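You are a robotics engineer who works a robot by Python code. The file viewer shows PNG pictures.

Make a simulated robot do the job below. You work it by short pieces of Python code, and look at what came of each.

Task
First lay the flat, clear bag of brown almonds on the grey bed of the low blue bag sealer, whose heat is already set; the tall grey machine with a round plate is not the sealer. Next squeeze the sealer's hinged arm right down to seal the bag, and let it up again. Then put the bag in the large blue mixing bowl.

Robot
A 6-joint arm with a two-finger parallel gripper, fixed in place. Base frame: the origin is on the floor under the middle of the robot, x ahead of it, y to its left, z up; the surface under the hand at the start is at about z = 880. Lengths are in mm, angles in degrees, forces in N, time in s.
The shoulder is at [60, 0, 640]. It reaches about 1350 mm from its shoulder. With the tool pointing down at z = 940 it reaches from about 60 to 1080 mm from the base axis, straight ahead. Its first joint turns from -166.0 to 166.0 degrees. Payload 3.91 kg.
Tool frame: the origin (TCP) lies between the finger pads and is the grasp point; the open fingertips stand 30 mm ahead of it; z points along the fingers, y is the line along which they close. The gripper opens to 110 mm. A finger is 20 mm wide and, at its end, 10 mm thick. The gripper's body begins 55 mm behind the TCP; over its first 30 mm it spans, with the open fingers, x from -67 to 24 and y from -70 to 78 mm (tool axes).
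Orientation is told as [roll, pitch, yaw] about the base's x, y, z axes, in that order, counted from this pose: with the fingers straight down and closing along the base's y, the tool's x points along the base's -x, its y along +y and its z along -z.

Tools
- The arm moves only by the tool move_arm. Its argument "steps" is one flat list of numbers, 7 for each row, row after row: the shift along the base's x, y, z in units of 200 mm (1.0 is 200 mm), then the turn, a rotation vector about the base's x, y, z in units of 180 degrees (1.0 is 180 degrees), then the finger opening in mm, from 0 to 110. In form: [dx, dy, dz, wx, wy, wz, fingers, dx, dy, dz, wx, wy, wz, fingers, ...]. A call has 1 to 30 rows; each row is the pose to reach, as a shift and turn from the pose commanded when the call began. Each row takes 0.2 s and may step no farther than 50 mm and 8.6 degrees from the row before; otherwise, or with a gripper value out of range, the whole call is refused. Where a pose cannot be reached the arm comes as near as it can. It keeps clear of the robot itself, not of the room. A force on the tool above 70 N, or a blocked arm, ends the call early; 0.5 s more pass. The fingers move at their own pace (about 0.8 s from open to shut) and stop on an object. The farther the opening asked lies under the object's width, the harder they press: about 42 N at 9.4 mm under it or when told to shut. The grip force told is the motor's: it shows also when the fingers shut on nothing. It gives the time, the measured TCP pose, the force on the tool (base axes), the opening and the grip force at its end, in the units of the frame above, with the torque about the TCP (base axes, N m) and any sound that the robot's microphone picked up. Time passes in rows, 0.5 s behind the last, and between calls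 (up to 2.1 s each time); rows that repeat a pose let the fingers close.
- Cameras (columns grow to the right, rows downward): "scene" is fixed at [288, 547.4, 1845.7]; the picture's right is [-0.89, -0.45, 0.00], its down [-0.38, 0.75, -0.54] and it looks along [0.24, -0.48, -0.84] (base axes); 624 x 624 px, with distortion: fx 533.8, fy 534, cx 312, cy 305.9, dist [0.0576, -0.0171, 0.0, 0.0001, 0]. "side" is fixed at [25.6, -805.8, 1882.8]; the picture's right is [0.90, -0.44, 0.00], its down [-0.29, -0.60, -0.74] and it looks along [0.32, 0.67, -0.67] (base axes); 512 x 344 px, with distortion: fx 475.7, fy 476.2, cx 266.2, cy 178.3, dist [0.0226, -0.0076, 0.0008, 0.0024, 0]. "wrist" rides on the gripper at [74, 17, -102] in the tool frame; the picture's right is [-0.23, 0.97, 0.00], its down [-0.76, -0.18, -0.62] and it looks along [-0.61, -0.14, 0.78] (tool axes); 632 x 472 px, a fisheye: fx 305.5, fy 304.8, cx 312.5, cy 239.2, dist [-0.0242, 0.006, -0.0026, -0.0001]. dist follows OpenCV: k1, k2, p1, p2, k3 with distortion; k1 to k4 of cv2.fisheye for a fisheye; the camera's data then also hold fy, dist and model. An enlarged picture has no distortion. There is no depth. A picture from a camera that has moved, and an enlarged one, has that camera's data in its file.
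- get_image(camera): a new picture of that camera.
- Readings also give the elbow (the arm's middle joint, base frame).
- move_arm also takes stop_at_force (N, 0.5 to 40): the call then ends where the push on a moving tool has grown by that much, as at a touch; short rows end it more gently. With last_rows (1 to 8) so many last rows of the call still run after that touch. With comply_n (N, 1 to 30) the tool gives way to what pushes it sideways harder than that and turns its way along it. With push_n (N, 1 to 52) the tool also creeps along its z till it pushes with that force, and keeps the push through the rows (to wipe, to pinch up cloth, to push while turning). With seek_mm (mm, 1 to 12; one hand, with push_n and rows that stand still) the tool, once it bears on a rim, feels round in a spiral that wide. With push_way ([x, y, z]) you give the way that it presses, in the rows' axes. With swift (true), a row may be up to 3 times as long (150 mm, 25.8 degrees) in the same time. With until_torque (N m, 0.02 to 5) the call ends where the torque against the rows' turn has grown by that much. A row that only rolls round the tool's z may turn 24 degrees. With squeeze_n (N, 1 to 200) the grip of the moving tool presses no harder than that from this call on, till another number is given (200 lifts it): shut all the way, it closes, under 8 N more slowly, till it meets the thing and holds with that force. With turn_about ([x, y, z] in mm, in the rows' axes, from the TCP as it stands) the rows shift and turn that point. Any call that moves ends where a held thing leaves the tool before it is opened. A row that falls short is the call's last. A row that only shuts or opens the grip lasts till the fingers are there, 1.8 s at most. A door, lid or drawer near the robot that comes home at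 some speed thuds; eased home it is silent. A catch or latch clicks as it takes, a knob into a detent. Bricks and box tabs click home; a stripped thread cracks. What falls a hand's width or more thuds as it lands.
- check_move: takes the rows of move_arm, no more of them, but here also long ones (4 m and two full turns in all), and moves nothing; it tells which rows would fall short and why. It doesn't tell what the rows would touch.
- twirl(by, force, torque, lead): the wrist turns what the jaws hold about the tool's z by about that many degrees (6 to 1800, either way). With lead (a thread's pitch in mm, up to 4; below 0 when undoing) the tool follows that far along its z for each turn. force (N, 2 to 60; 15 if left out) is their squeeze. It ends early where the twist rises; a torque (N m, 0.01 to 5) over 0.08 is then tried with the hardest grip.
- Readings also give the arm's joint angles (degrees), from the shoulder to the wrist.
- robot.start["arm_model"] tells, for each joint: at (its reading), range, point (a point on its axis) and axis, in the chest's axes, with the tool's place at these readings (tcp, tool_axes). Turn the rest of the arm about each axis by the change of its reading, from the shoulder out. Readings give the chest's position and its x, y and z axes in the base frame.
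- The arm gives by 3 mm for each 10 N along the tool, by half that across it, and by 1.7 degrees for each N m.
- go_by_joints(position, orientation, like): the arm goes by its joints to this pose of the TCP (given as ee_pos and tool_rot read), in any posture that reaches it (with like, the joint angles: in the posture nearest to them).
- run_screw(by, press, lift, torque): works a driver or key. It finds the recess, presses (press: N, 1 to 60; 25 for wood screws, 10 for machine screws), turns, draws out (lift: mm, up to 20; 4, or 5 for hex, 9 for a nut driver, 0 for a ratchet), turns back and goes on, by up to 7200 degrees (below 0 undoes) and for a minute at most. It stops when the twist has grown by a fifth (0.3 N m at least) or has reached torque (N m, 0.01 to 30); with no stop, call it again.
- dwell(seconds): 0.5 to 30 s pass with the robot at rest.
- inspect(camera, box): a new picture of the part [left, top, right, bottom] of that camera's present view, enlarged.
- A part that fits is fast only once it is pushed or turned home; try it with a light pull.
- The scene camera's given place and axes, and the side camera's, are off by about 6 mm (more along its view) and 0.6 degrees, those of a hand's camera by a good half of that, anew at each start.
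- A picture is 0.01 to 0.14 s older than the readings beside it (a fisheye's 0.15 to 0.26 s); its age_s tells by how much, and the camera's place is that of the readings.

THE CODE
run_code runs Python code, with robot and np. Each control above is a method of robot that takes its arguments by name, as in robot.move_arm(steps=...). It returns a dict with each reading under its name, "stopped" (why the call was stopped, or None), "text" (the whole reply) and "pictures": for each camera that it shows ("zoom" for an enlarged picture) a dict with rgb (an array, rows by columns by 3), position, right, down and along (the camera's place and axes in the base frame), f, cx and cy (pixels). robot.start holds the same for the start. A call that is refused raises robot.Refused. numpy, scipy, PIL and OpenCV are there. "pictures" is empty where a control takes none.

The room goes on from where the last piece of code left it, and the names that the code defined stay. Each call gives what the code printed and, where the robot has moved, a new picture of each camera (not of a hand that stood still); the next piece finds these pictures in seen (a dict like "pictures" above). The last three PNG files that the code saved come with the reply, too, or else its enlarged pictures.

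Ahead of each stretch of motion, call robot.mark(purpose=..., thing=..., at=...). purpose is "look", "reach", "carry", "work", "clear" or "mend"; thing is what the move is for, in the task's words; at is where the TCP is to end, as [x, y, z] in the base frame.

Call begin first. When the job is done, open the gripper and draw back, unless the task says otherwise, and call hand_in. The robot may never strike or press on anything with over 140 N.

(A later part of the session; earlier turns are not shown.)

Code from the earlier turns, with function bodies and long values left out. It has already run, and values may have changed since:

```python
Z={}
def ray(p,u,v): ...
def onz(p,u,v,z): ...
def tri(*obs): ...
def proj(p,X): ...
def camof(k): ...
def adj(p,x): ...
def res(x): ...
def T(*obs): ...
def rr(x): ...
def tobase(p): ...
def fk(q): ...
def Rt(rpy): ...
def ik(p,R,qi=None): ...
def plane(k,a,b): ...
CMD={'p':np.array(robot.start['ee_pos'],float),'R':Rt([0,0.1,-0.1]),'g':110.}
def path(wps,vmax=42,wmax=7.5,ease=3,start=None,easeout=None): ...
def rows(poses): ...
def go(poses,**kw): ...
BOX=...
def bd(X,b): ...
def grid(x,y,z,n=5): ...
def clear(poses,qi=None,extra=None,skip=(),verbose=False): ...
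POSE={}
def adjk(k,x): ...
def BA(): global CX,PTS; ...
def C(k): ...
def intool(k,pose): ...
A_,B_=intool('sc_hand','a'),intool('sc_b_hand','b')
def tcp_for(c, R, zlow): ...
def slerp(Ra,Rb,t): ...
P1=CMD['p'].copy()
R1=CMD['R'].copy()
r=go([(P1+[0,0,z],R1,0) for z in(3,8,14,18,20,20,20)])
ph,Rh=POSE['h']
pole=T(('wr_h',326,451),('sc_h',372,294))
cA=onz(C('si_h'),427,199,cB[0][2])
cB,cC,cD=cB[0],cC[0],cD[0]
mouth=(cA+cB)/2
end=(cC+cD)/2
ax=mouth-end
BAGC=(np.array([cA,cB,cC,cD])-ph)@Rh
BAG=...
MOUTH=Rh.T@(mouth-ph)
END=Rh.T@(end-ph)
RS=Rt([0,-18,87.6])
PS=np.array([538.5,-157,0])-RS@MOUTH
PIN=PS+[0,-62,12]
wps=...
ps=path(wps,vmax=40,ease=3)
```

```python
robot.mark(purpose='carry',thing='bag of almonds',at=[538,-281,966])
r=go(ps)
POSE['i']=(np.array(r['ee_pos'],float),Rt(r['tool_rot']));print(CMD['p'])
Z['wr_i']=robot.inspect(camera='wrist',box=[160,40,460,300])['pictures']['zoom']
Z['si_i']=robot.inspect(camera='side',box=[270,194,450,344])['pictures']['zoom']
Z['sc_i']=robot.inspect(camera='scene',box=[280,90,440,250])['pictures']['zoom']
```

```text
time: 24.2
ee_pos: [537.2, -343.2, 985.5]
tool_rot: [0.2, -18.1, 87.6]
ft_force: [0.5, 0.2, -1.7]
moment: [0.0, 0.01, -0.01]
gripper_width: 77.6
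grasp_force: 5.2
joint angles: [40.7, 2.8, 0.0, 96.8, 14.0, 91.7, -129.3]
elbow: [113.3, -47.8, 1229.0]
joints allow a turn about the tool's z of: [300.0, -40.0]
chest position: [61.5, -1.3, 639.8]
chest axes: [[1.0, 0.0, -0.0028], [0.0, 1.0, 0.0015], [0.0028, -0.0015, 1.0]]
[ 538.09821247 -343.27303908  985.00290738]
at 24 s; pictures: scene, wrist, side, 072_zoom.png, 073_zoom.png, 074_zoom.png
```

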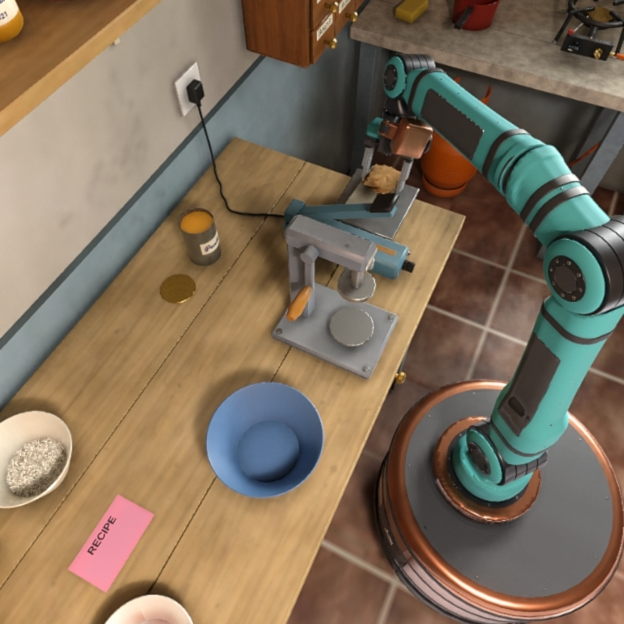

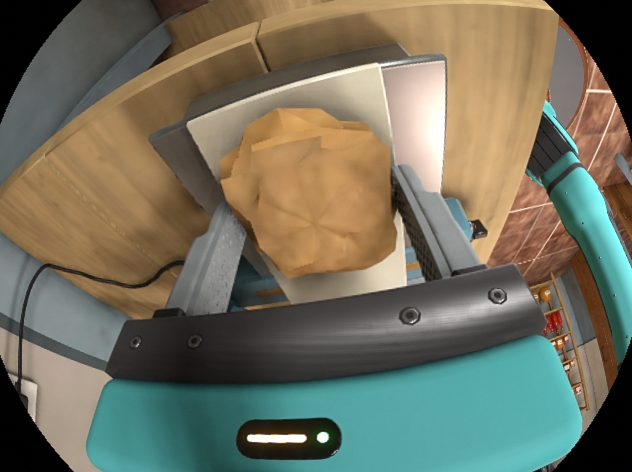

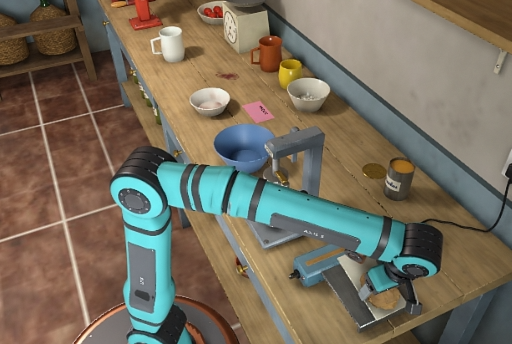

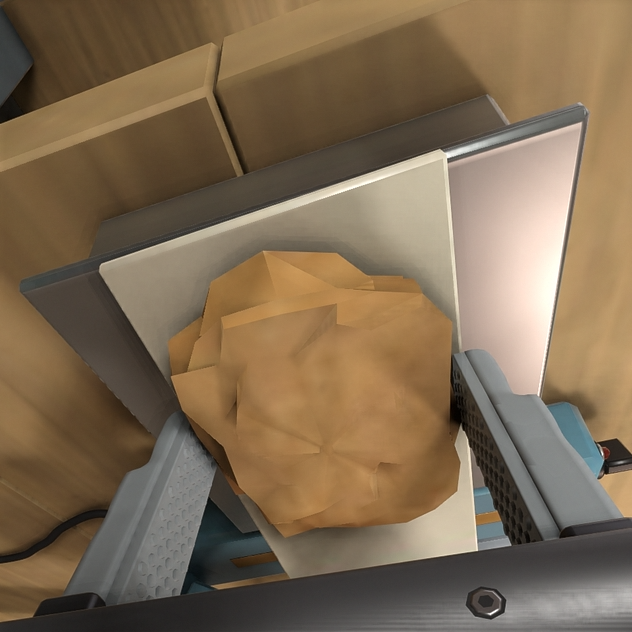

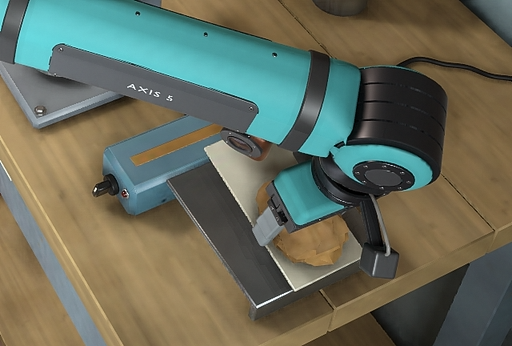

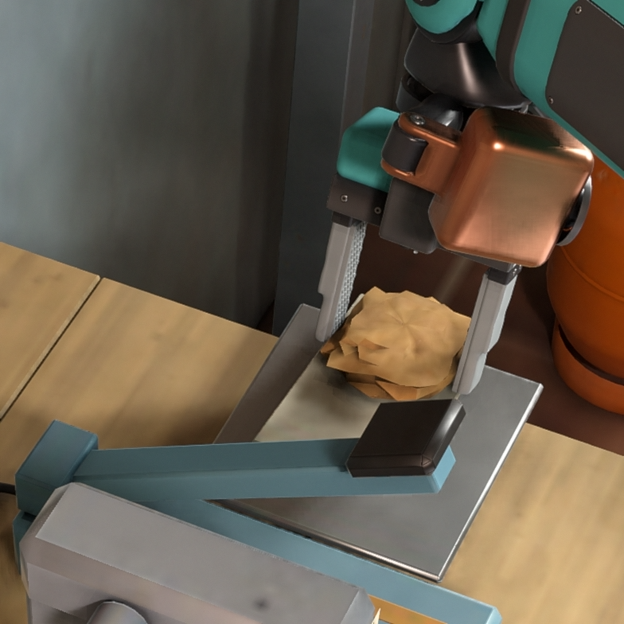

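```python
I_=intool('sc_i','i')
print('tbl',tri((I_,497,148),(A_,90,132),(B_,62,178)),'tfl',tri((I_,588,156),(A_,100,235),(B_,55,340)))
print('bfl',tri((I_,543,262),(A_,135,343)))
for z in(-85,-90,-95,-100):
    o,d=ray(I_,441,245);print((o+d*(z-o[2])/d[2]).round(1))
for uv in((21,290),(586,116)):print('bed',onz(C('wr_i'),*uv,926.5).round(1))
for uv in((234,560),(477,514),(477,523),(240,568)):print('strip',onz(C('wr_i'),*uv,927).round(1))
pi_,Ri=POSE['i'];print('mouth corner',pi_+Ri@BAGC[0],proj(C('sc_i'),pi_+Ri@BAGC[0]),proj(C('si_i'),pi_+Ri@BAGC[1]))
print('pad',T(('sc_i',460,400),('si_seal2',102,125),('wr_seal',282,264)))
for tilt in(18,20,22):
    R=Rt([0,-tilt,87.6]);p=np.array([538.,-279,965])+[0,-(tilt-18)*.4,0]
    print(tilt,[(p+R@v).round() for v in([-103,38,-90],[-68,88,-84],[-104,46,-154])])
```

```text
tbl (array([-100.2,   47.2, -149.5]), [3.1, 2.5, 1.2]) tfl (array([ -67. ,   90.8, -143.7]), [3.4, 1.5, 2.3])
bfl (array([-67.5,  80.7, -85.9]), [0.4, 0.4])
[-87.5  31.1 -85. ]
[-98.5  33.9 -90. ]
[-109.5   36.8  -95. ]
[-120.5   39.6 -100. ]
bed [ 616.1 -383.8  926.5]
bed [ 459.7 -383.1  926.5]
strip [ 637.4 -182.3  927. ]
strip [ 484.7 -185.9  927. ]
strip [ 484.7 -173.9  927. ]
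strip [ 639.  -168.8  927. ]
mouth corner [ 580.05366413 -221.1388877   974.58801285] [254.21701502 442.89598018] [202.1506441  144.62629672]
pad (array([ 463.5, -199.9, 1078.9]), [0.7, 0.5, 0.6])
18 [array([ 503., -207., 1082.]), array([ 452., -237., 1066.]), array([ 494., -226., 1144.])]
20 [array([ 503., -212., 1085.]), array([ 452., -241., 1067.]), array([ 494., -233., 1145.])]
22 [array([ 503., -217., 1087.]), array([ 451., -245., 1068.]), array([ 494., -240., 1147.])]
at 24 s; pictures: none, as the robot has not moved
```

```python
ps=[(np.array([538.7,y,z]),RS,0) for y,z in((-338,981),(-326,977.5),(-310,976),(-295,976),(-285,975.5),(-281,973),(-280,969),(-279.3,965.5),(-279,963))]
r=go(ps)
POSE['j']=(np.array(r['ee_pos'],float),Rt(r['tool_rot']))
Z['wr_j']=robot.inspect(camera='wrist',box=[160,40,460,320])['pictures']['zoom']
Z['si_j']=robot.inspect(camera='side',box=[280,220,430,330])['pictures']['zoom']
Z['sc_j']=robot.inspect(camera='scene',box=[290,120,430,260])['pictures']['zoom']
```

```text
time: 26.4
ee_pos: [539.5, -279.9, 965.4]
tool_rot: [0.1, -18.2, 87.5]
ft_force: [-1.7, 0.6, 3.8]
moment: [-0.05, -0.21, -0.02]
gripper_width: 77.4
grasp_force: 8.1
joint angles: [35.9, -0.5, 0.0, 102.8, 15.1, 88.1, -125.3]
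elbow: [95.1, -26.0, 1232.9]
joints allow a turn about the tool's z of: [290.0, -40.0]
chest position: [61.2, -1.0, 639.8]
chest axes: [[1.0, 0.0, -0.0023], [0.0, 1.0, 0.0011], [0.0023, -0.0011, 1.0]]
at 26 s; pictures: scene, wrist, side, 077_zoom.png, 078_zoom.png, 079_zoom.png
```

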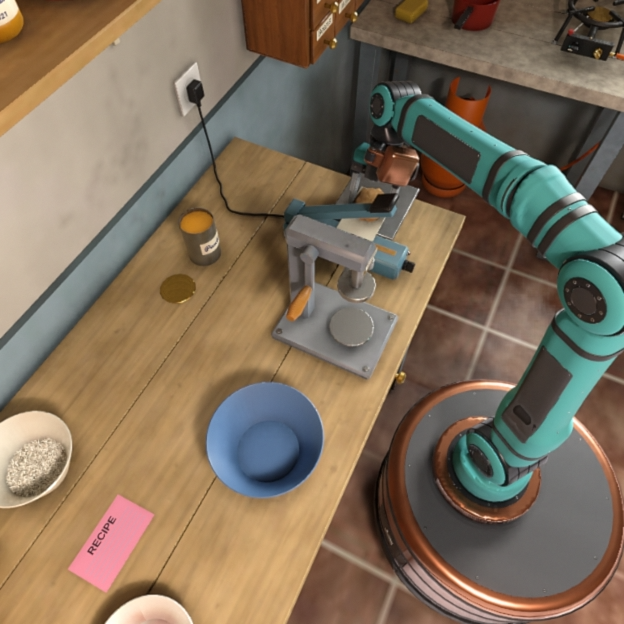

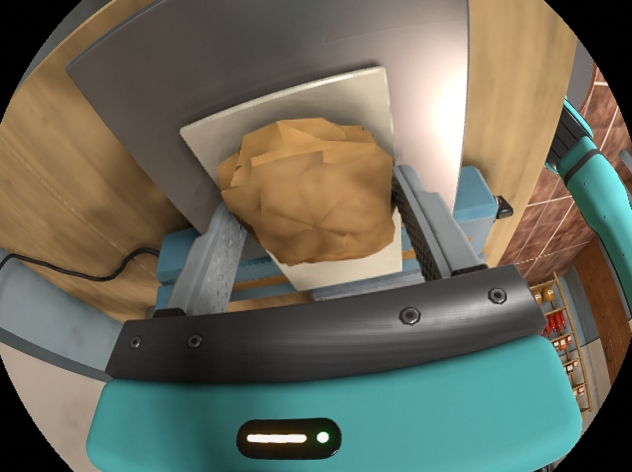

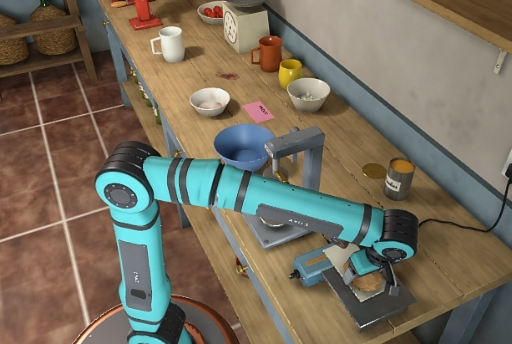

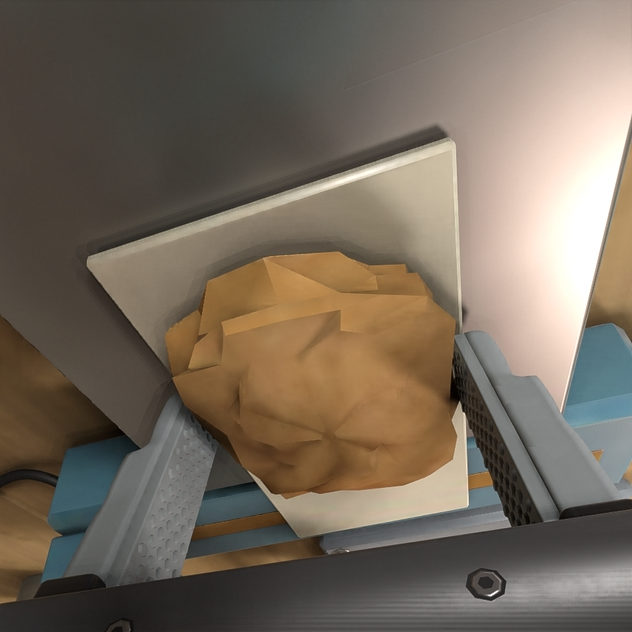

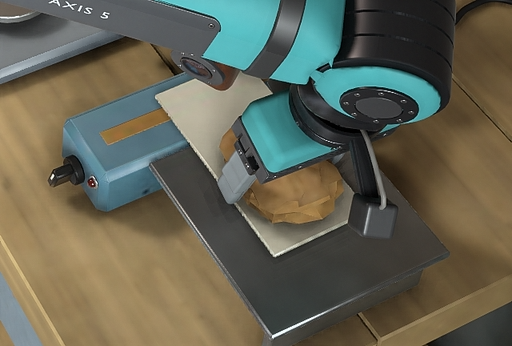

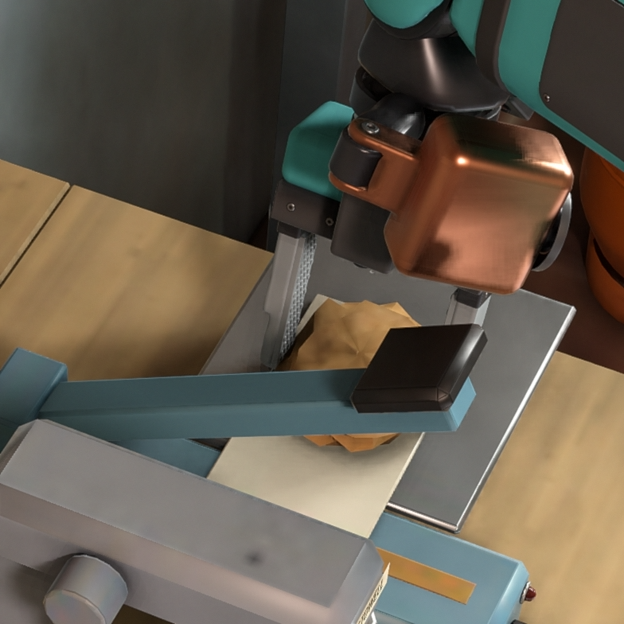

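```python
print('mouth',T(('wr_j',468,505),('si_j',156,96)),onz(C('wr_j'),301,537,931).round(1),onz(C('wr_j'),468,505,931).round(1),onz(C('si_j'),156,96,931).round(1))
print('end',T(('wr_j',456,146),('si_j',275,256)),onz(C('wr_j'),87,264,931).round(1))
# pad: top corners
for o in([('sc_i',461,401),('si_seal2',104,124),('sc_j',481,326)],[('sc_i',383,403),('si_seal2',168,117),('sc_j',392,329)],[('sc_i',424,457),('si_seal2',60,62),('sc_j',439,388)],[('sc_i',353,454),('si_seal2',128,67),('sc_j',356,388)]):print(T(*o))
for o in([('sc_i',53,421),('si_seal2',468,141)],[('sc_i',17,470),('si_seal2',414,82)],[('sc_i',97,434),('si_seal2',425,155)]):print('hinge block',T(*o))
print(T(('sc_i',437,494),('si_seal2',53,128)),T(('sc_i',455,457),('si_seal2',76,162)))
```

```text
mouth (array([ 497.5, -161.4,  929.5]), [0.4, 0.4]) [ 582.6 -162.4  931. ] [ 497.5 -165.3  931. ] [ 497.2 -162.1  931. ]
end (array([ 497.3, -331. ,  931. ]), [0.1, 0.1]) [ 582.7 -330.5  931. ]
(array([ 463.3, -200.1, 1079.2]), [0.4, 0.5, 0.1])
(array([ 502.2, -197.2, 1062.8]), [0.3, 0.1, 0.2])
(array([ 465.9, -157.1, 1079.6]), [0.4, 0.2, 0.6])
(array([ 503.4, -159.5, 1061. ]), [0.7, 0.3, 0.6])
hinge block (array([ 697.6, -202.4,  956.2]), [0.1, 0.1])
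hinge block (array([ 696.7, -157. ,  959.4]), [0.7, 0.7])
hinge block (array([ 669.2, -202.1,  958.9]), [0.0, 0.0])
(array([ 458.5, -166.7, 1046.3]), [0.2, 0.2]) (array([ 457.7, -191.6, 1048.3]), [1.1, 1.1])
at 26 s; pictures: none, as the robot has not moved
```

```python
PB=np.array([538.7,-275,963.8])
HINGE=np.array([683.,941.]);Q0=np.array([475.2,1077.2])
def arc(a,dz=0):
    t=np.radians(a);v=Q0-HINGE;q=HINGE+[v[0]*np.cos(t)-v[1]*np.sin(t),v[0]*np.sin(t)+v[1]*np.cos(t)]
    return np.array([q[0]+10,-179.3,q[1]+31.6+dz])
print(arc(0),arc(14),arc(27.8))
rel=[(PB+[0,-1.5,0],RS,0),(PB,RS,0),(PB,RS,104),(PB,RS,104),(PB,RS,104)]
up=path([([538,-286,1010],RS,104),([522,-268,1082],RS,50),([498,-222,1126],RS,0),(arc(0,13),RS,0)],start=(PB,RS,104),vmax=38,ease=2)
clear(up,qi=r['joint angles'],skip=('bed',));print(len(up),[(p.round().tolist(),round(g)) for p,_,g in up])
r=go(rel[:2])
robot.mark(purpose='clear',thing='bag of almonds',at=[538,-286,1010])
r=go(rel[2:4])
```

```text
[ 485.2 -179.3 1108.8] [ 458.4227859  -179.3        1054.48290801] [ 445.66221294 -179.3         996.16478496]
[((8, 0), ('housing', 'pad')), ((8, 7), ('fing', 'pad')), ((19, 7), ('fing', 'arm0')), ((20, 0), ('housing', 'arm0')), ((21, 7), ('fing', 'arm1')), ((24, 0), ('housing', 'arm1')), ((25, 7), ('fing', 'arm2')), ((27, 0), ('back', 'pad')), ((28, 0), ('housing', 'arm2')), ((30, 7), ('fing', 'arm3')), ((32, 0), ('housing', 'arm3')), ((34, 7), ('fing', 'arm4')), ((36, 0), ('housing', 'arm4')), ((38, 0), ('back', 'arm0')), ((38, 0), ('back', 'arm1')), ((38, 7), ('fing', 'arm5')), ((40, 0), ('back', 'arm2')), ((40, 0), ('back', 'arm3')), ((40, 0), ('back', 'arm4')), ((40, 0), ('back', 'arm5')), ((40, 0), ('housing', 'arm5')), ((41, 0), ('back', 'arm7')), ((42, 0), ('back', 'arm6')), ((42, 0), ('back',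 'arm8')), ((43, 0), ('bracket', 'pad')), ((43, 7), ('fing', 'arm6')), ((44, 0), ('back', 'arm9')), ((44, 0), ('housing', 'arm6'))] q end [  29.9   -9.7   -0.    95.7   16.3  102.1 -115.2]
8 [([539.0, -280.0, 978.0], 104), ([538.0, -286.0, 1007.0], 104), ([533.0, -281.0, 1044.0], 87), ([523.0, -270.0, 1078.0], 54), ([512.0, -251.0, 1108.0], 22), ([498.0, -222.0, 1126.0], 0), ([489.0, -194.0, 1125.0], 0), ([485.0, -179.0, 1122.0], 0)]
time: 27.4
ee_pos: [538.6, -277.5, 965.8]
tool_rot: [0.1, -18.4, 87.5]
ft_force: [0.6, -0.2, 1.0]
moment: [0.0, -0.13, -0.04]
gripper_width: 76.6
grasp_force: 5.2
joint angles: [35.7, -0.8, 0.0, 103.1, 15.3, 88.0, -125.1]
elbow: [91.5, -21.3, 1237.6]
joints allow a turn about the tool's z of: [290.0, -40.0]
chest position: [61.3, -1.0, 639.8]
chest axes: [[1.0, 0.0001, -0.0025], [-0.0001, 1.0, 0.0011], [0.0025, -0.0011, 1.0]]
time: 28.2
ee_pos: [538.5, -274.5, 965.2]
tool_rot: [0.1, -18.5, 87.5]
ft_force: [-0.3, -0.2, -0.6]
mean force: [-0.18, 0.1, 0.98]
moment: [0.0, -0.02, 0.0]
gripper_width: 103.8
grasp_force: 0.1
joint angles: [35.6, -0.8, 0.0, 103.2, 15.3, 88.0, -125.1]
elbow: [91.5, -21.3, 1237.6]
joints allow a turn about the tool's z of: [290.0, -40.0]
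chest position: [61.3, -1.0, 639.8]
chest axes: [[1.0, 0.0, -0.0026], [0.0, 1.0, 0.0011], [0.0026, -0.0011, 1.0]]
at 28 s; pictures: scene, wrist, side
```

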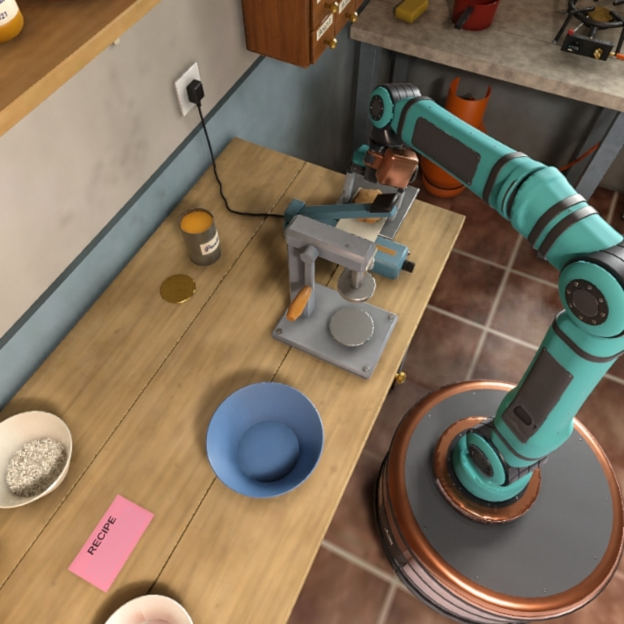

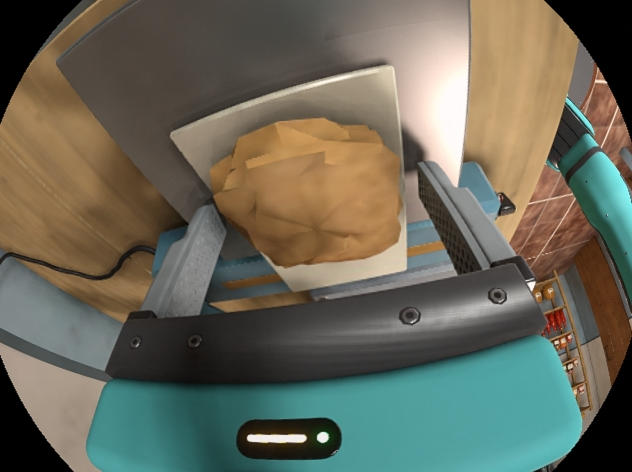

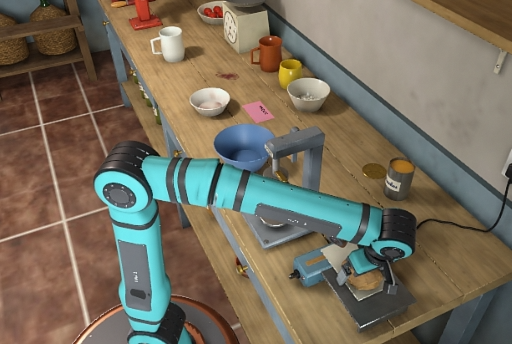

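```python
robot.mark(purpose='reach',thing="sealer's hinged arm",at=[485,-179,1109])
r=go(up)
POSE['k']=(np.array(r['ee_pos'],float),Rt(r['tool_rot']))
Z['wr_k']=robot.inspect(camera='wrist',box=[140,0,460,320])['pictures']['zoom']
Z['si_k']=robot.inspect(camera='side',box=[270,190,440,335])['pictures']['zoom']
Z['sc_k']=robot.inspect(camera='scene',box=[285,135,435,285])['pictures']['zoom']
```

```text
time: 30.7
ee_pos: [487.1, -179.7, 1122.9]
tool_rot: [0.3, -18.3, 87.3]
ft_force: [-0.3, 0.1, -0.5]
moment: [0.01, 0.03, 0.01]
gripper_width: 73.5
grasp_force: 0.1
joint angles: [30.0, -9.8, 0.0, 95.5, 16.5, 102.5, -114.9]
elbow: [11.0, 27.3, 1229.9]
joints allow a turn about the tool's z of: [270.0, -40.0]
chest position: [61.0, -1.0, 639.6]
chest axes: [[1.0, 0.0, -0.0022], [0.0, 1.0, 0.0007], [0.0022, -0.0007, 1.0]]
at 31 s; pictures: scene, wrist, side, 085_zoom.png, 086_zoom.png, 087_zoom.png
```

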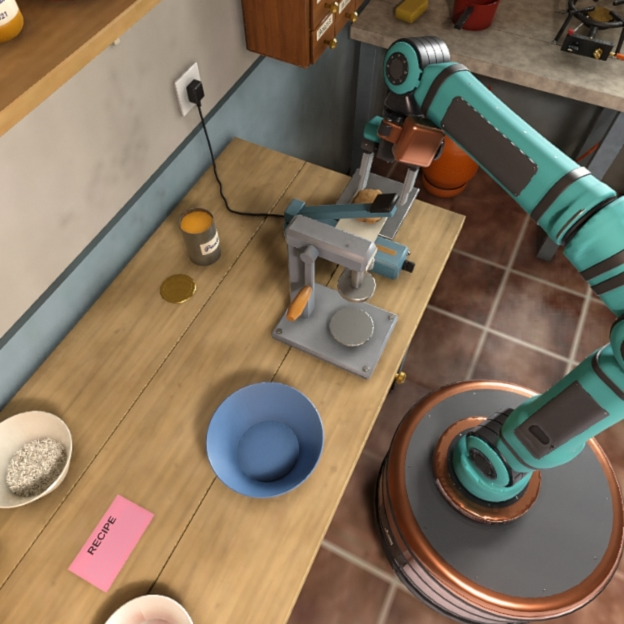

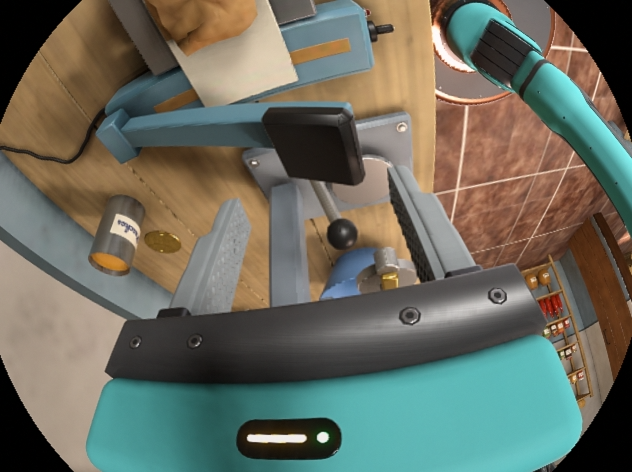

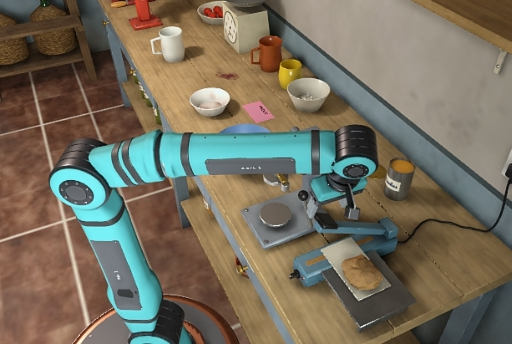

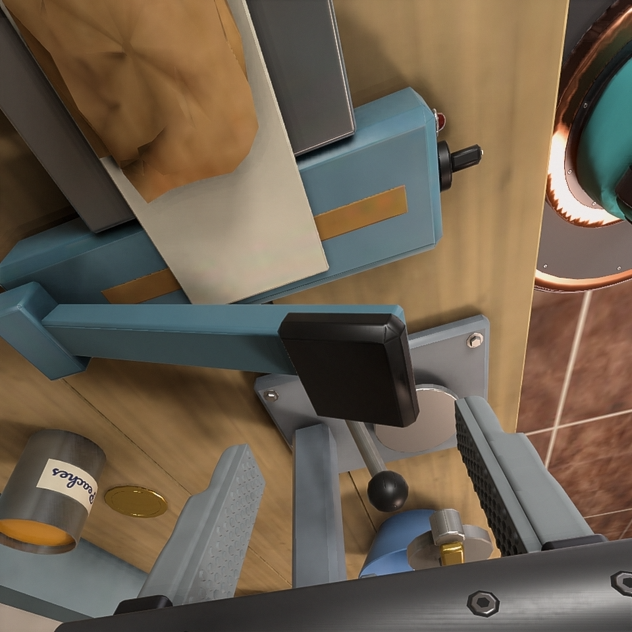

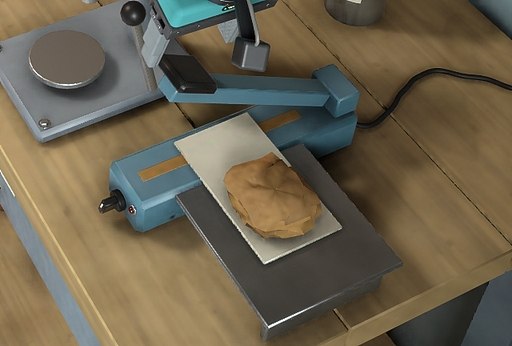

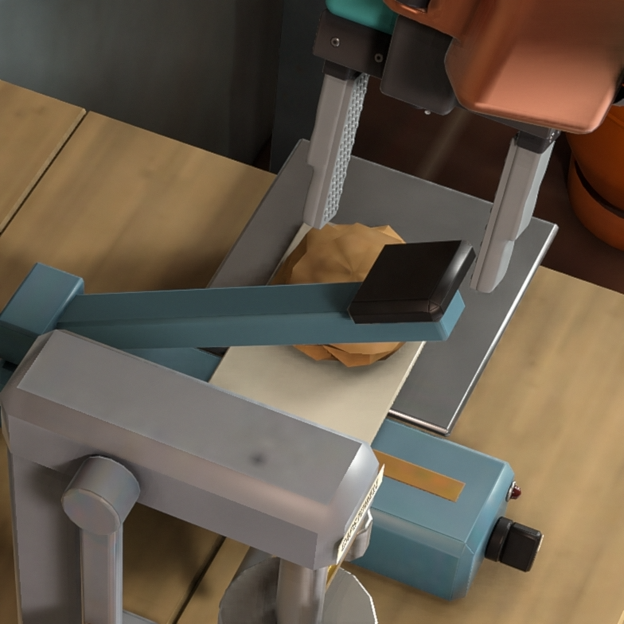

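```python
BC={n:onz(C('si_k'),*uv,930.5) for n,uv in {'m-':(175,143),'m+':(246,112),'e-':(264,262),'e+':(342,227)}.items()}
for n,v in BC.items():print(n,v.round(1))
print(T(('wr_k',328,269),('si_k',175,143)))
print('strip',onz(C('wr_k'),405,186,927).round(1),onz(C('wr_k'),407,212,927).round(1))
for o in([('wr_k',388,322),('sc_k',464,241)],[('wr_k',283,325),('sc_k',386,246)],[('wr_k',404,426),('sc_k',430,298)],[('wr_k',318,416),('sc_k',353,298)]):print('pad',T(*o))
ps=[(arc(a),RS,0) for a in(0,7,14,21,27.8)]
clear(ps,qi=r['joint angles'],skip=['pad','sealer']+['arm%d'%i for i in range(30)])
```

```text
m- [ 493.3 -157.9  930.5]
m+ [ 586.2 -154.6  930.5]
e- [ 494.3 -324.4  930.5]
e+ [ 587.7 -324.7  930.5]
(array([ 494.4, -155.4,  928. ]), [0.7, 0.7])
strip [ 439.4 -184.2  927. ] [ 440.1 -171.3  927. ]
pad (array([ 465.4, -203.9, 1074.8]), [1.8, 1.8])
pad (array([ 502.8, -202.3, 1056. ]), [1.4, 1.4])
pad (array([ 466.5, -159.1, 1079.3]), [0.7, 0.7])
pad (array([ 503.3, -159.4, 1061.6]), [0.7, 0.7])
[] q end [  32.4  -13.6   -0.   112.1   15.5   90.7 -121.1]
at 31 s; pictures: none, as the robot has not moved
```

```python
robot.mark(purpose='work',thing="sealer's hinged arm",at=[446,-179,990])
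r=go([(CMD['p'].copy(),RS,0)],squeeze_n=200)
if r['gripper_width']<5:
    ps=[(arc(0,6),RS,0)]+[(arc(a),RS,0) for a in(0,2,5,8.5,12,15.5,19,22,24.5,26.5,27.8)]
    r=go(ps);print(CMD['p'])
    POSE['l']=(np.array(r['ee_pos'],float),Rt(r['tool_rot']))
    Z['wr_l']=robot.inspect(camera='wrist',box=[100,0,460,320])['pictures']['zoom']
    Z['si_l']=robot.inspect(camera='side',box=[270,190,440,335])['pictures']['zoom']
    Z['sc_l']=robot.inspect(camera='scene',box=[280,150,430,300])['pictures']['zoom']
```

```text
time: 31.8
ee_pos: [487.0, -180.2, 1122.8]
tool_rot: [0.5, -18.3, 87.2]
ft_force: [0.2, -0.4, -1.0]
mean force: [-0.22, -0.04, 0.15]
moment: [0.01, 0.03, 0.04]
gripper_width: 0.0
grasp_force: 31.1
joint angles: [30.0, -9.7, 0.0, 95.5, 16.5, 102.7, -114.9]
elbow: [12.6, 27.1, 1233.0]
joints allow a turn about the tool's z of: [270.0, -40.0]
chest position: [60.9, -1.0, 639.7]
chest axes: [[1.0, 0.0, -0.002], [0.0, 1.0, 0.0006], [0.002, -0.0006, 1.0]]
time: 34.7
ee_pos: [447.0, -180.2, 1000.5]
tool_rot: [0.2, -18.3, 87.3]
ft_force: [-0.1, 0.7, 5.4]
moment: [0.04, 0.02, 0.01]
gripper_width: 0.0
grasp_force: 30.6
joint angles: [32.6, -13.6, 0.0, 111.7, 15.7, 91.4, -120.8]
elbow: [-21.8, 50.2, 1229.8]
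joints allow a turn about the tool's z of: [290.0, -50.0]
chest position: [60.5, -0.8, 639.7]
chest axes: [[1.0, 0.0, -0.0014], [0.0, 1.0, 0.0003], [0.0014, -0.0003, 1.0]]
heard: thud
[ 445.66221294 -179.3         996.16478496]
at 35 s; pictures: scene, wrist, side, 091_zoom.png, 092_zoom.png, 093_zoom.png
```

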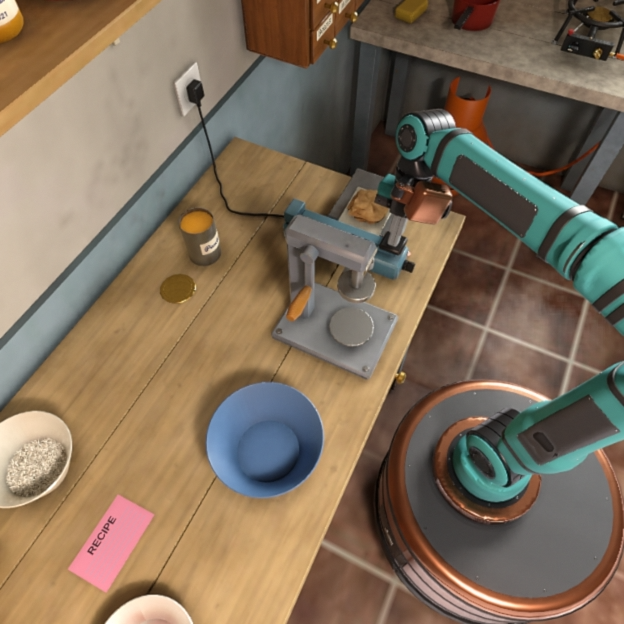

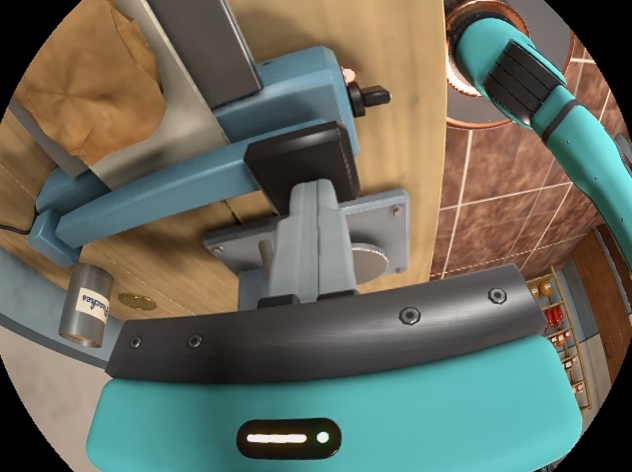

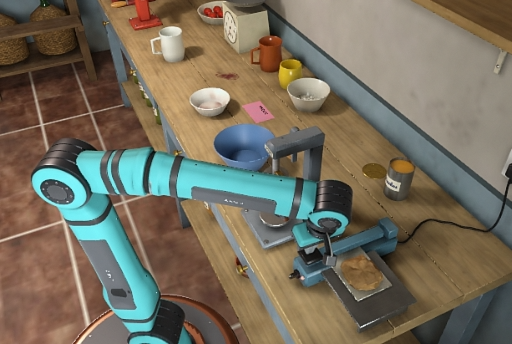

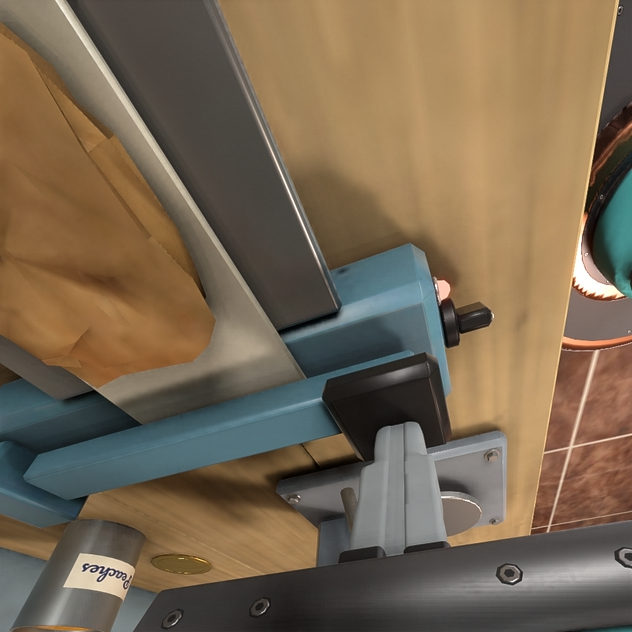

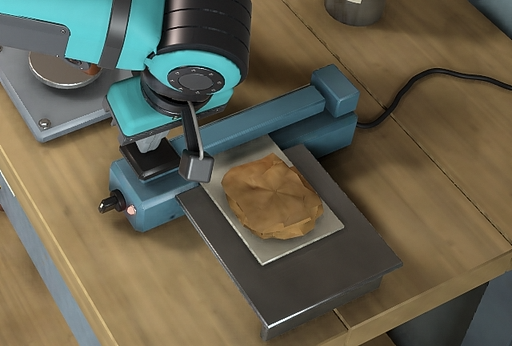

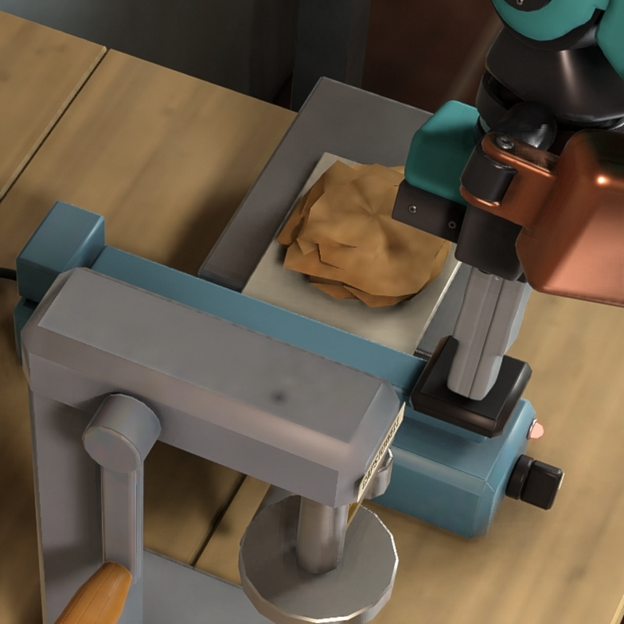

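```python
P=CMD['p'].copy()
r=go([(P+[0,0,-d],RS,0) for d in(2,4,6,8,10,12)],stop_at_force=15);print(CMD['p'])
Z['wr_m']=robot.inspect(camera='wrist',box=[240,30,420,210])['pictures']['zoom']
Z['si_m']=robot.inspect(camera='side',box=[285,235,375,295])['pictures']['zoom']
```

```text
time: 36.2
ee_pos: [447.1, -180.3, 1000.3]
tool_rot: [0.5, -18.4, 87.3]
ft_force: [1.5, 1.0, 4.1]
moment: [0.0, -0.05, 0.02]
gripper_width: 0.0
grasp_force: 30.3
joint angles: [32.6, -13.6, 0.0, 111.7, 15.7, 91.4, -120.8]
elbow: [-21.8, 50.2, 1229.8]
joints allow a turn about the tool's z of: [290.0, -50.0]
chest position: [60.7, -0.8, 639.7]
chest axes: [[1.0, 0.0, -0.0017], [0.0, 1.0, 0.0003], [0.0017, -0.0003, 1.0]]
stopped in row 5: the force on the tool changed by as much as was asked; the commanded pose now lies on the row's line, as far along as the tool got
[ 447.1 -180.3 1000.3]
at 36 s; pictures: scene, wrist, side, 096_zoom.png, 097_zoom.png
```

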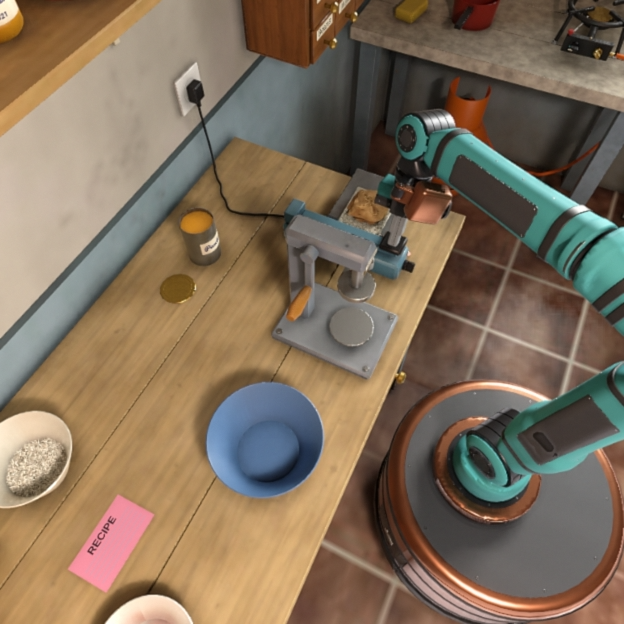

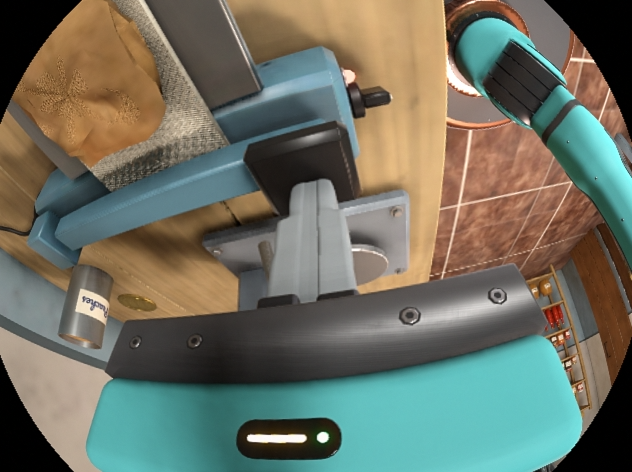

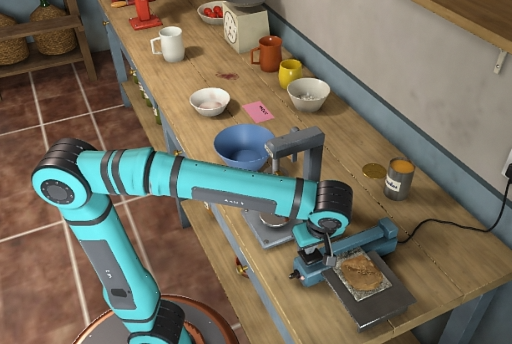

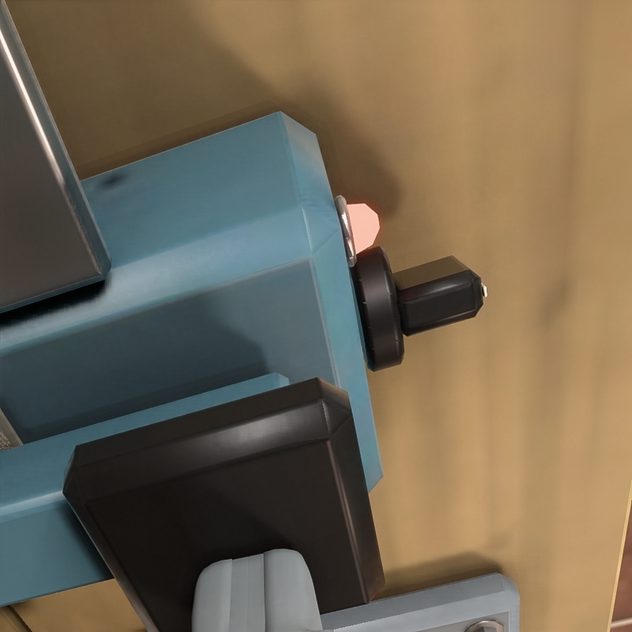

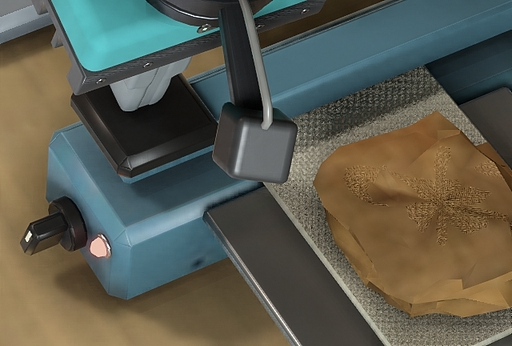

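```python
r2=robot.dwell(seconds=1.5);print(r2['text'])
Z['si_n']=robot.inspect(camera='side',box=[285,235,375,295])['pictures']['zoom']
```

```text
time: 37.7
ee_pos: [446.9, -180.3, 1000.5]
tool_rot: [0.2, -18.4, 87.3]
ft_force: [2.1, 0.2, 4.0]
mean force: [1.96, 0.48, 4.03]
moment: [0.01, -0.01, 0.01]
gripper_width: 0.0
grasp_force: 30.5
joint angles: [32.6, -13.6, 0.0, 111.7, 15.7, 91.4, -120.9]
elbow: [-20.3, 51.0, 1227.4]
chest position: [60.7, -0.8, 639.7]
chest axes: [[1.0, 0.0, -0.0017], [0.0, 1.0, 0.0003], [0.0017, -0.0003, 1.0]]
at 38 s; pictures: scene, wrist, side, 100_zoom.png
```

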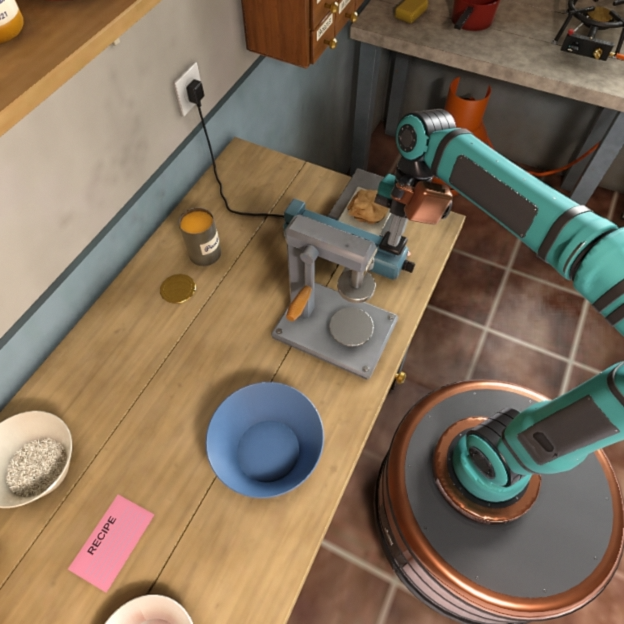

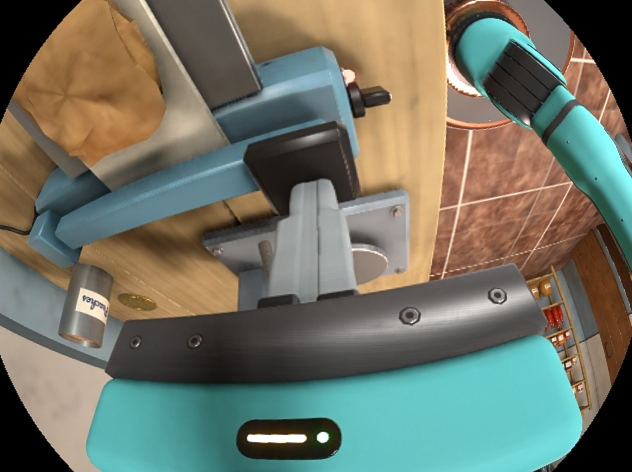

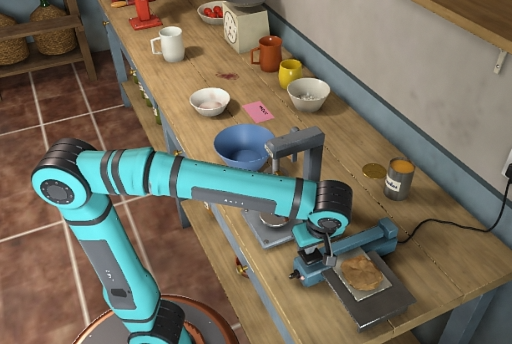

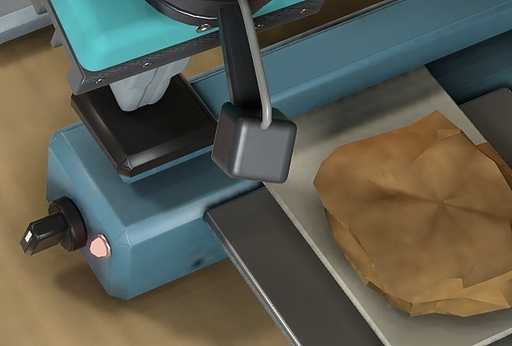

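```python
P=CMD['p'].copy()
r=go([(P+[0,0,-d],RS,0) for d in(4,8,8,8)])
Z['si_o']=robot.inspect(camera='side',box=[285,215,405,305])['pictures']['zoom']
ps=[(arc(a,1.5),RS,0) for a in(27.8,26,23,19.5,15.5,11.5,7.5,4,1.5,0)]+[(arc(0,9),RS,0),(arc(0,15)+[2,-4,0],RS,0)]
r=go(ps)
POSE['p']=(np.array(r['ee_pos'],float),Rt(r['tool_rot']))
Z['wr_p']=robot.inspect(camera='wrist',box=[130,0,390,180])['pictures']['zoom']
Z['si_p']=robot.inspect(camera='side',box=[290,205,420,305])['pictures']['zoom']
```

```text
time: 38.6
ee_pos: [445.1, -179.7, 998.8]
tool_rot: [0.0, -17.8, 87.9]
ft_force: [-1.6, -1.2, 20.3]
mean force: [-1.8, -0.26, 19.75]
moment: [0.01, 0.04, -0.03]
gripper_width: 0.0
grasp_force: 30.3
joint angles: [32.4, -13.7, 0.0, 111.9, 15.4, 90.9, -121.2]
elbow: [-20.3, 51.0, 1227.4]
joints allow a turn about the tool's z of: [290.0, -50.0]
chest position: [60.2, -0.4, 638.4]
chest axes: [[1.0, 0.0, -0.0007], [0.0, 1.0, 0.0001], [0.0007, -0.0001, 1.0]]
time: 41.5
ee_pos: [486.2, -182.8, 1122.0]
tool_rot: [0.1, -17.9, 87.9]
ft_force: [0.0, 0.7, -0.5]
moment: [0.0, 0.02, -0.01]
gripper_width: 0.0
grasp_force: 30.3
joint angles: [30.3, -9.7, 0.0, 95.5, 16.1, 102.3, -115.8]
elbow: [14.9, 25.1, 1230.5]
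joints allow a turn about the tool's z of: [280.0, -40.0]
chest position: [63.0, 0.0, 639.7]
chest axes: [[1.0, 0.0, -0.002], [0.0, 1.0, 0.0006], [0.002, -0.0006, 1.0]]
at 41 s; pictures: scene, wrist, side, 103_zoom.png, 105_zoom.png, 106_zoom.png
```

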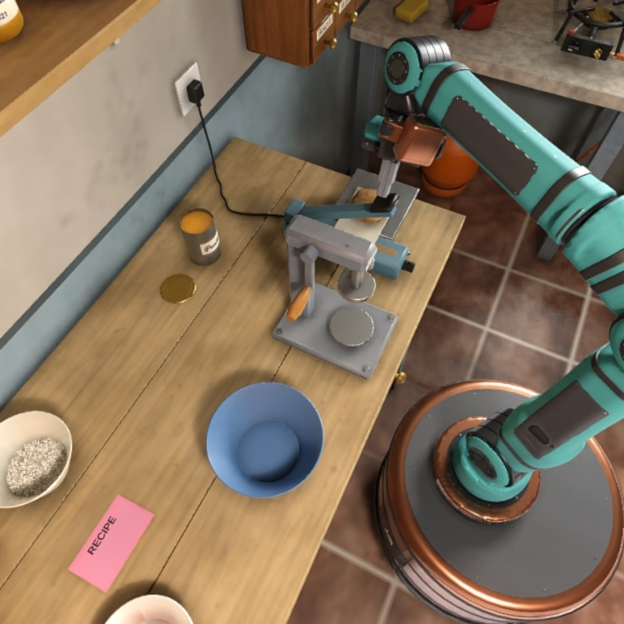

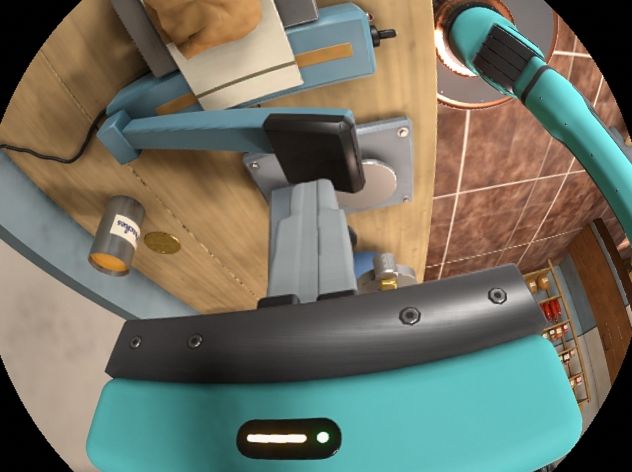

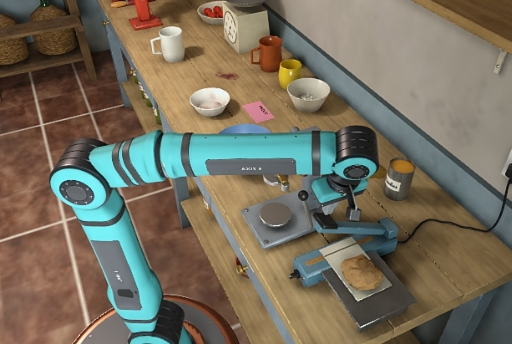

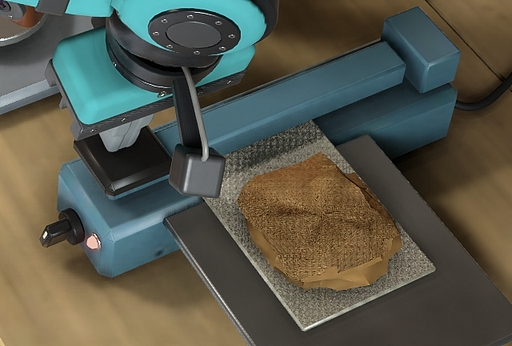

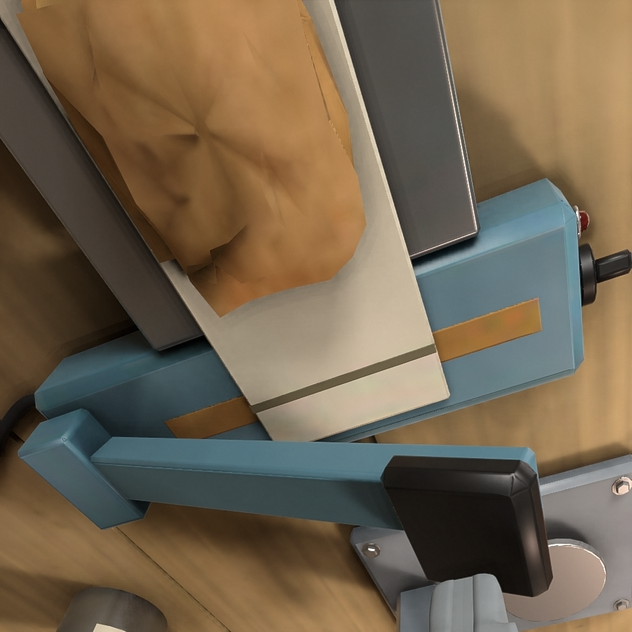

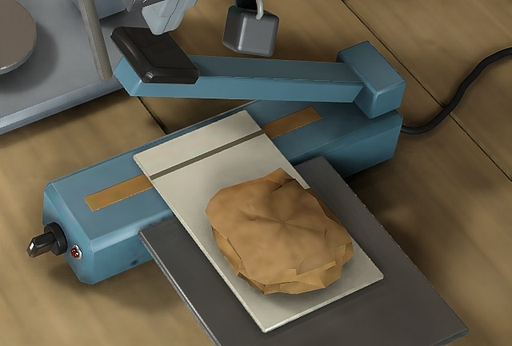

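```python
BC={n:onz(C('si_p'),*uv,930.5) for n,uv in {'m-':(133,154),'m+':(245,109),'e-':(265,329),'e+':(383,277)}.items()}
for n,v in BC.items():print(n,v.round(1))
e_=(BC['e-']+BC['e+'])/2;m_=(BC['m-']+BC['m+'])/2;print(e_,m_,np.degrees(np.arctan2(*(m_-e_)[[1,0]])))
RS2=Rt([0,-19,89.5]);LC=np.array([e_[0]-0.3,e_[1]+53,930.7+13])
PG2=tcp_for(LC,RS2,931.2);print(PG2)
dn=path([([503,-232,1122],RS2,70),([528,-280,1075],RS2,106),([PG2[0],PG2[1]-9,1010],RS2,106),(PG2,RS2,106)],vmax=36,ease=2,easeout=3)
clear(dn,qi=r['joint angles'],skip=('bed',));print([(p.round().tolist(),round(g)) for p,_,g in dn])
```

```text
m- [ 490.6 -154.9  930.5]
m+ [ 589.7 -154.6  930.5]
e- [ 492.4 -324.5  930.5]
e+ [ 589.5 -325.4  930.5]
[ 540.97345856 -324.93168062  930.5       ] [ 540.14886209 -154.75007114  930.5       ] 90.27761828986718
[ 540.6160033  -278.51540044  962.82123881]
[((3, 8), ('housing', 'pad')), ((10, 0), ('fing', 'pad')), ((14, 8), ('housing', 'arm0')), ((16, 8), ('housing', 'arm1')), ((18, 8), ('housing', 'arm2')), ((19, 0), ('fing', 'arm0')), ((21, 8), ('housing', 'arm3')), ((23, 0), ('fing', 'arm1')), ((25, 8), ('housing', 'arm4')), ((28, 0), ('fing', 'arm2')), ((28, 8), ('housing', 'arm5')), ((29, 8), ('back', 'pad')), ((32, 0), ('fing', 'arm3')), ((32, 8), ('housing', 'arm6')), ((34, 8), ('bracket', 'pad')), ((36, 0), ('fing', 'arm4')), ((36, 8), ('housing', 'arm7')), ((40, 0), ('fing', 'arm5')), ((40, 8), ('housing', 'arm8')), ((41, 8), ('back', 'arm0')), ((41, 8), ('back', 'arm1')), ((41, 8), ('back', 'arm3')), ((41, 8), ('back', 'arm4')), ((41, 8), ('back', 'arm5')), ((41, 8), ('back', 'arm7')), ((41, 8), ('back', 'arm8')), ((42, 8), ('back', 'arm10')), ((42, 8), ('back', 'arm11')), ((42, 8), ('back', 'arm2')), ((42, 8), ('back', 'arm6')), ((42, 8), ('back', 'arm9')),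 ((44, 0), ('fing', 'arm6')), ((44, 8), ('back', 'arm12')), ((44, 8), ('fing', 'sealer')), ((44, 8), ('housing', 'arm9'))] q end [  35.8    0.2   -0.   102.6   15.4   88.6 -127.2]
[([491.0, -197.0, 1124.0], 22), ([500.0, -223.0, 1123.0], 60), ([512.0, -253.0, 1112.0], 88), ([524.0, -275.0, 1088.0], 104), ([534.0, -284.0, 1056.0], 106), ([540.0, -287.0, 1022.0], 106), ([541.0, -286.0, 992.0], 106), ([541.0, -281.0, 972.0], 106), ([541.0, -279.0, 963.0], 106)]
at 41 s; pictures: none, as the robot has not moved
```

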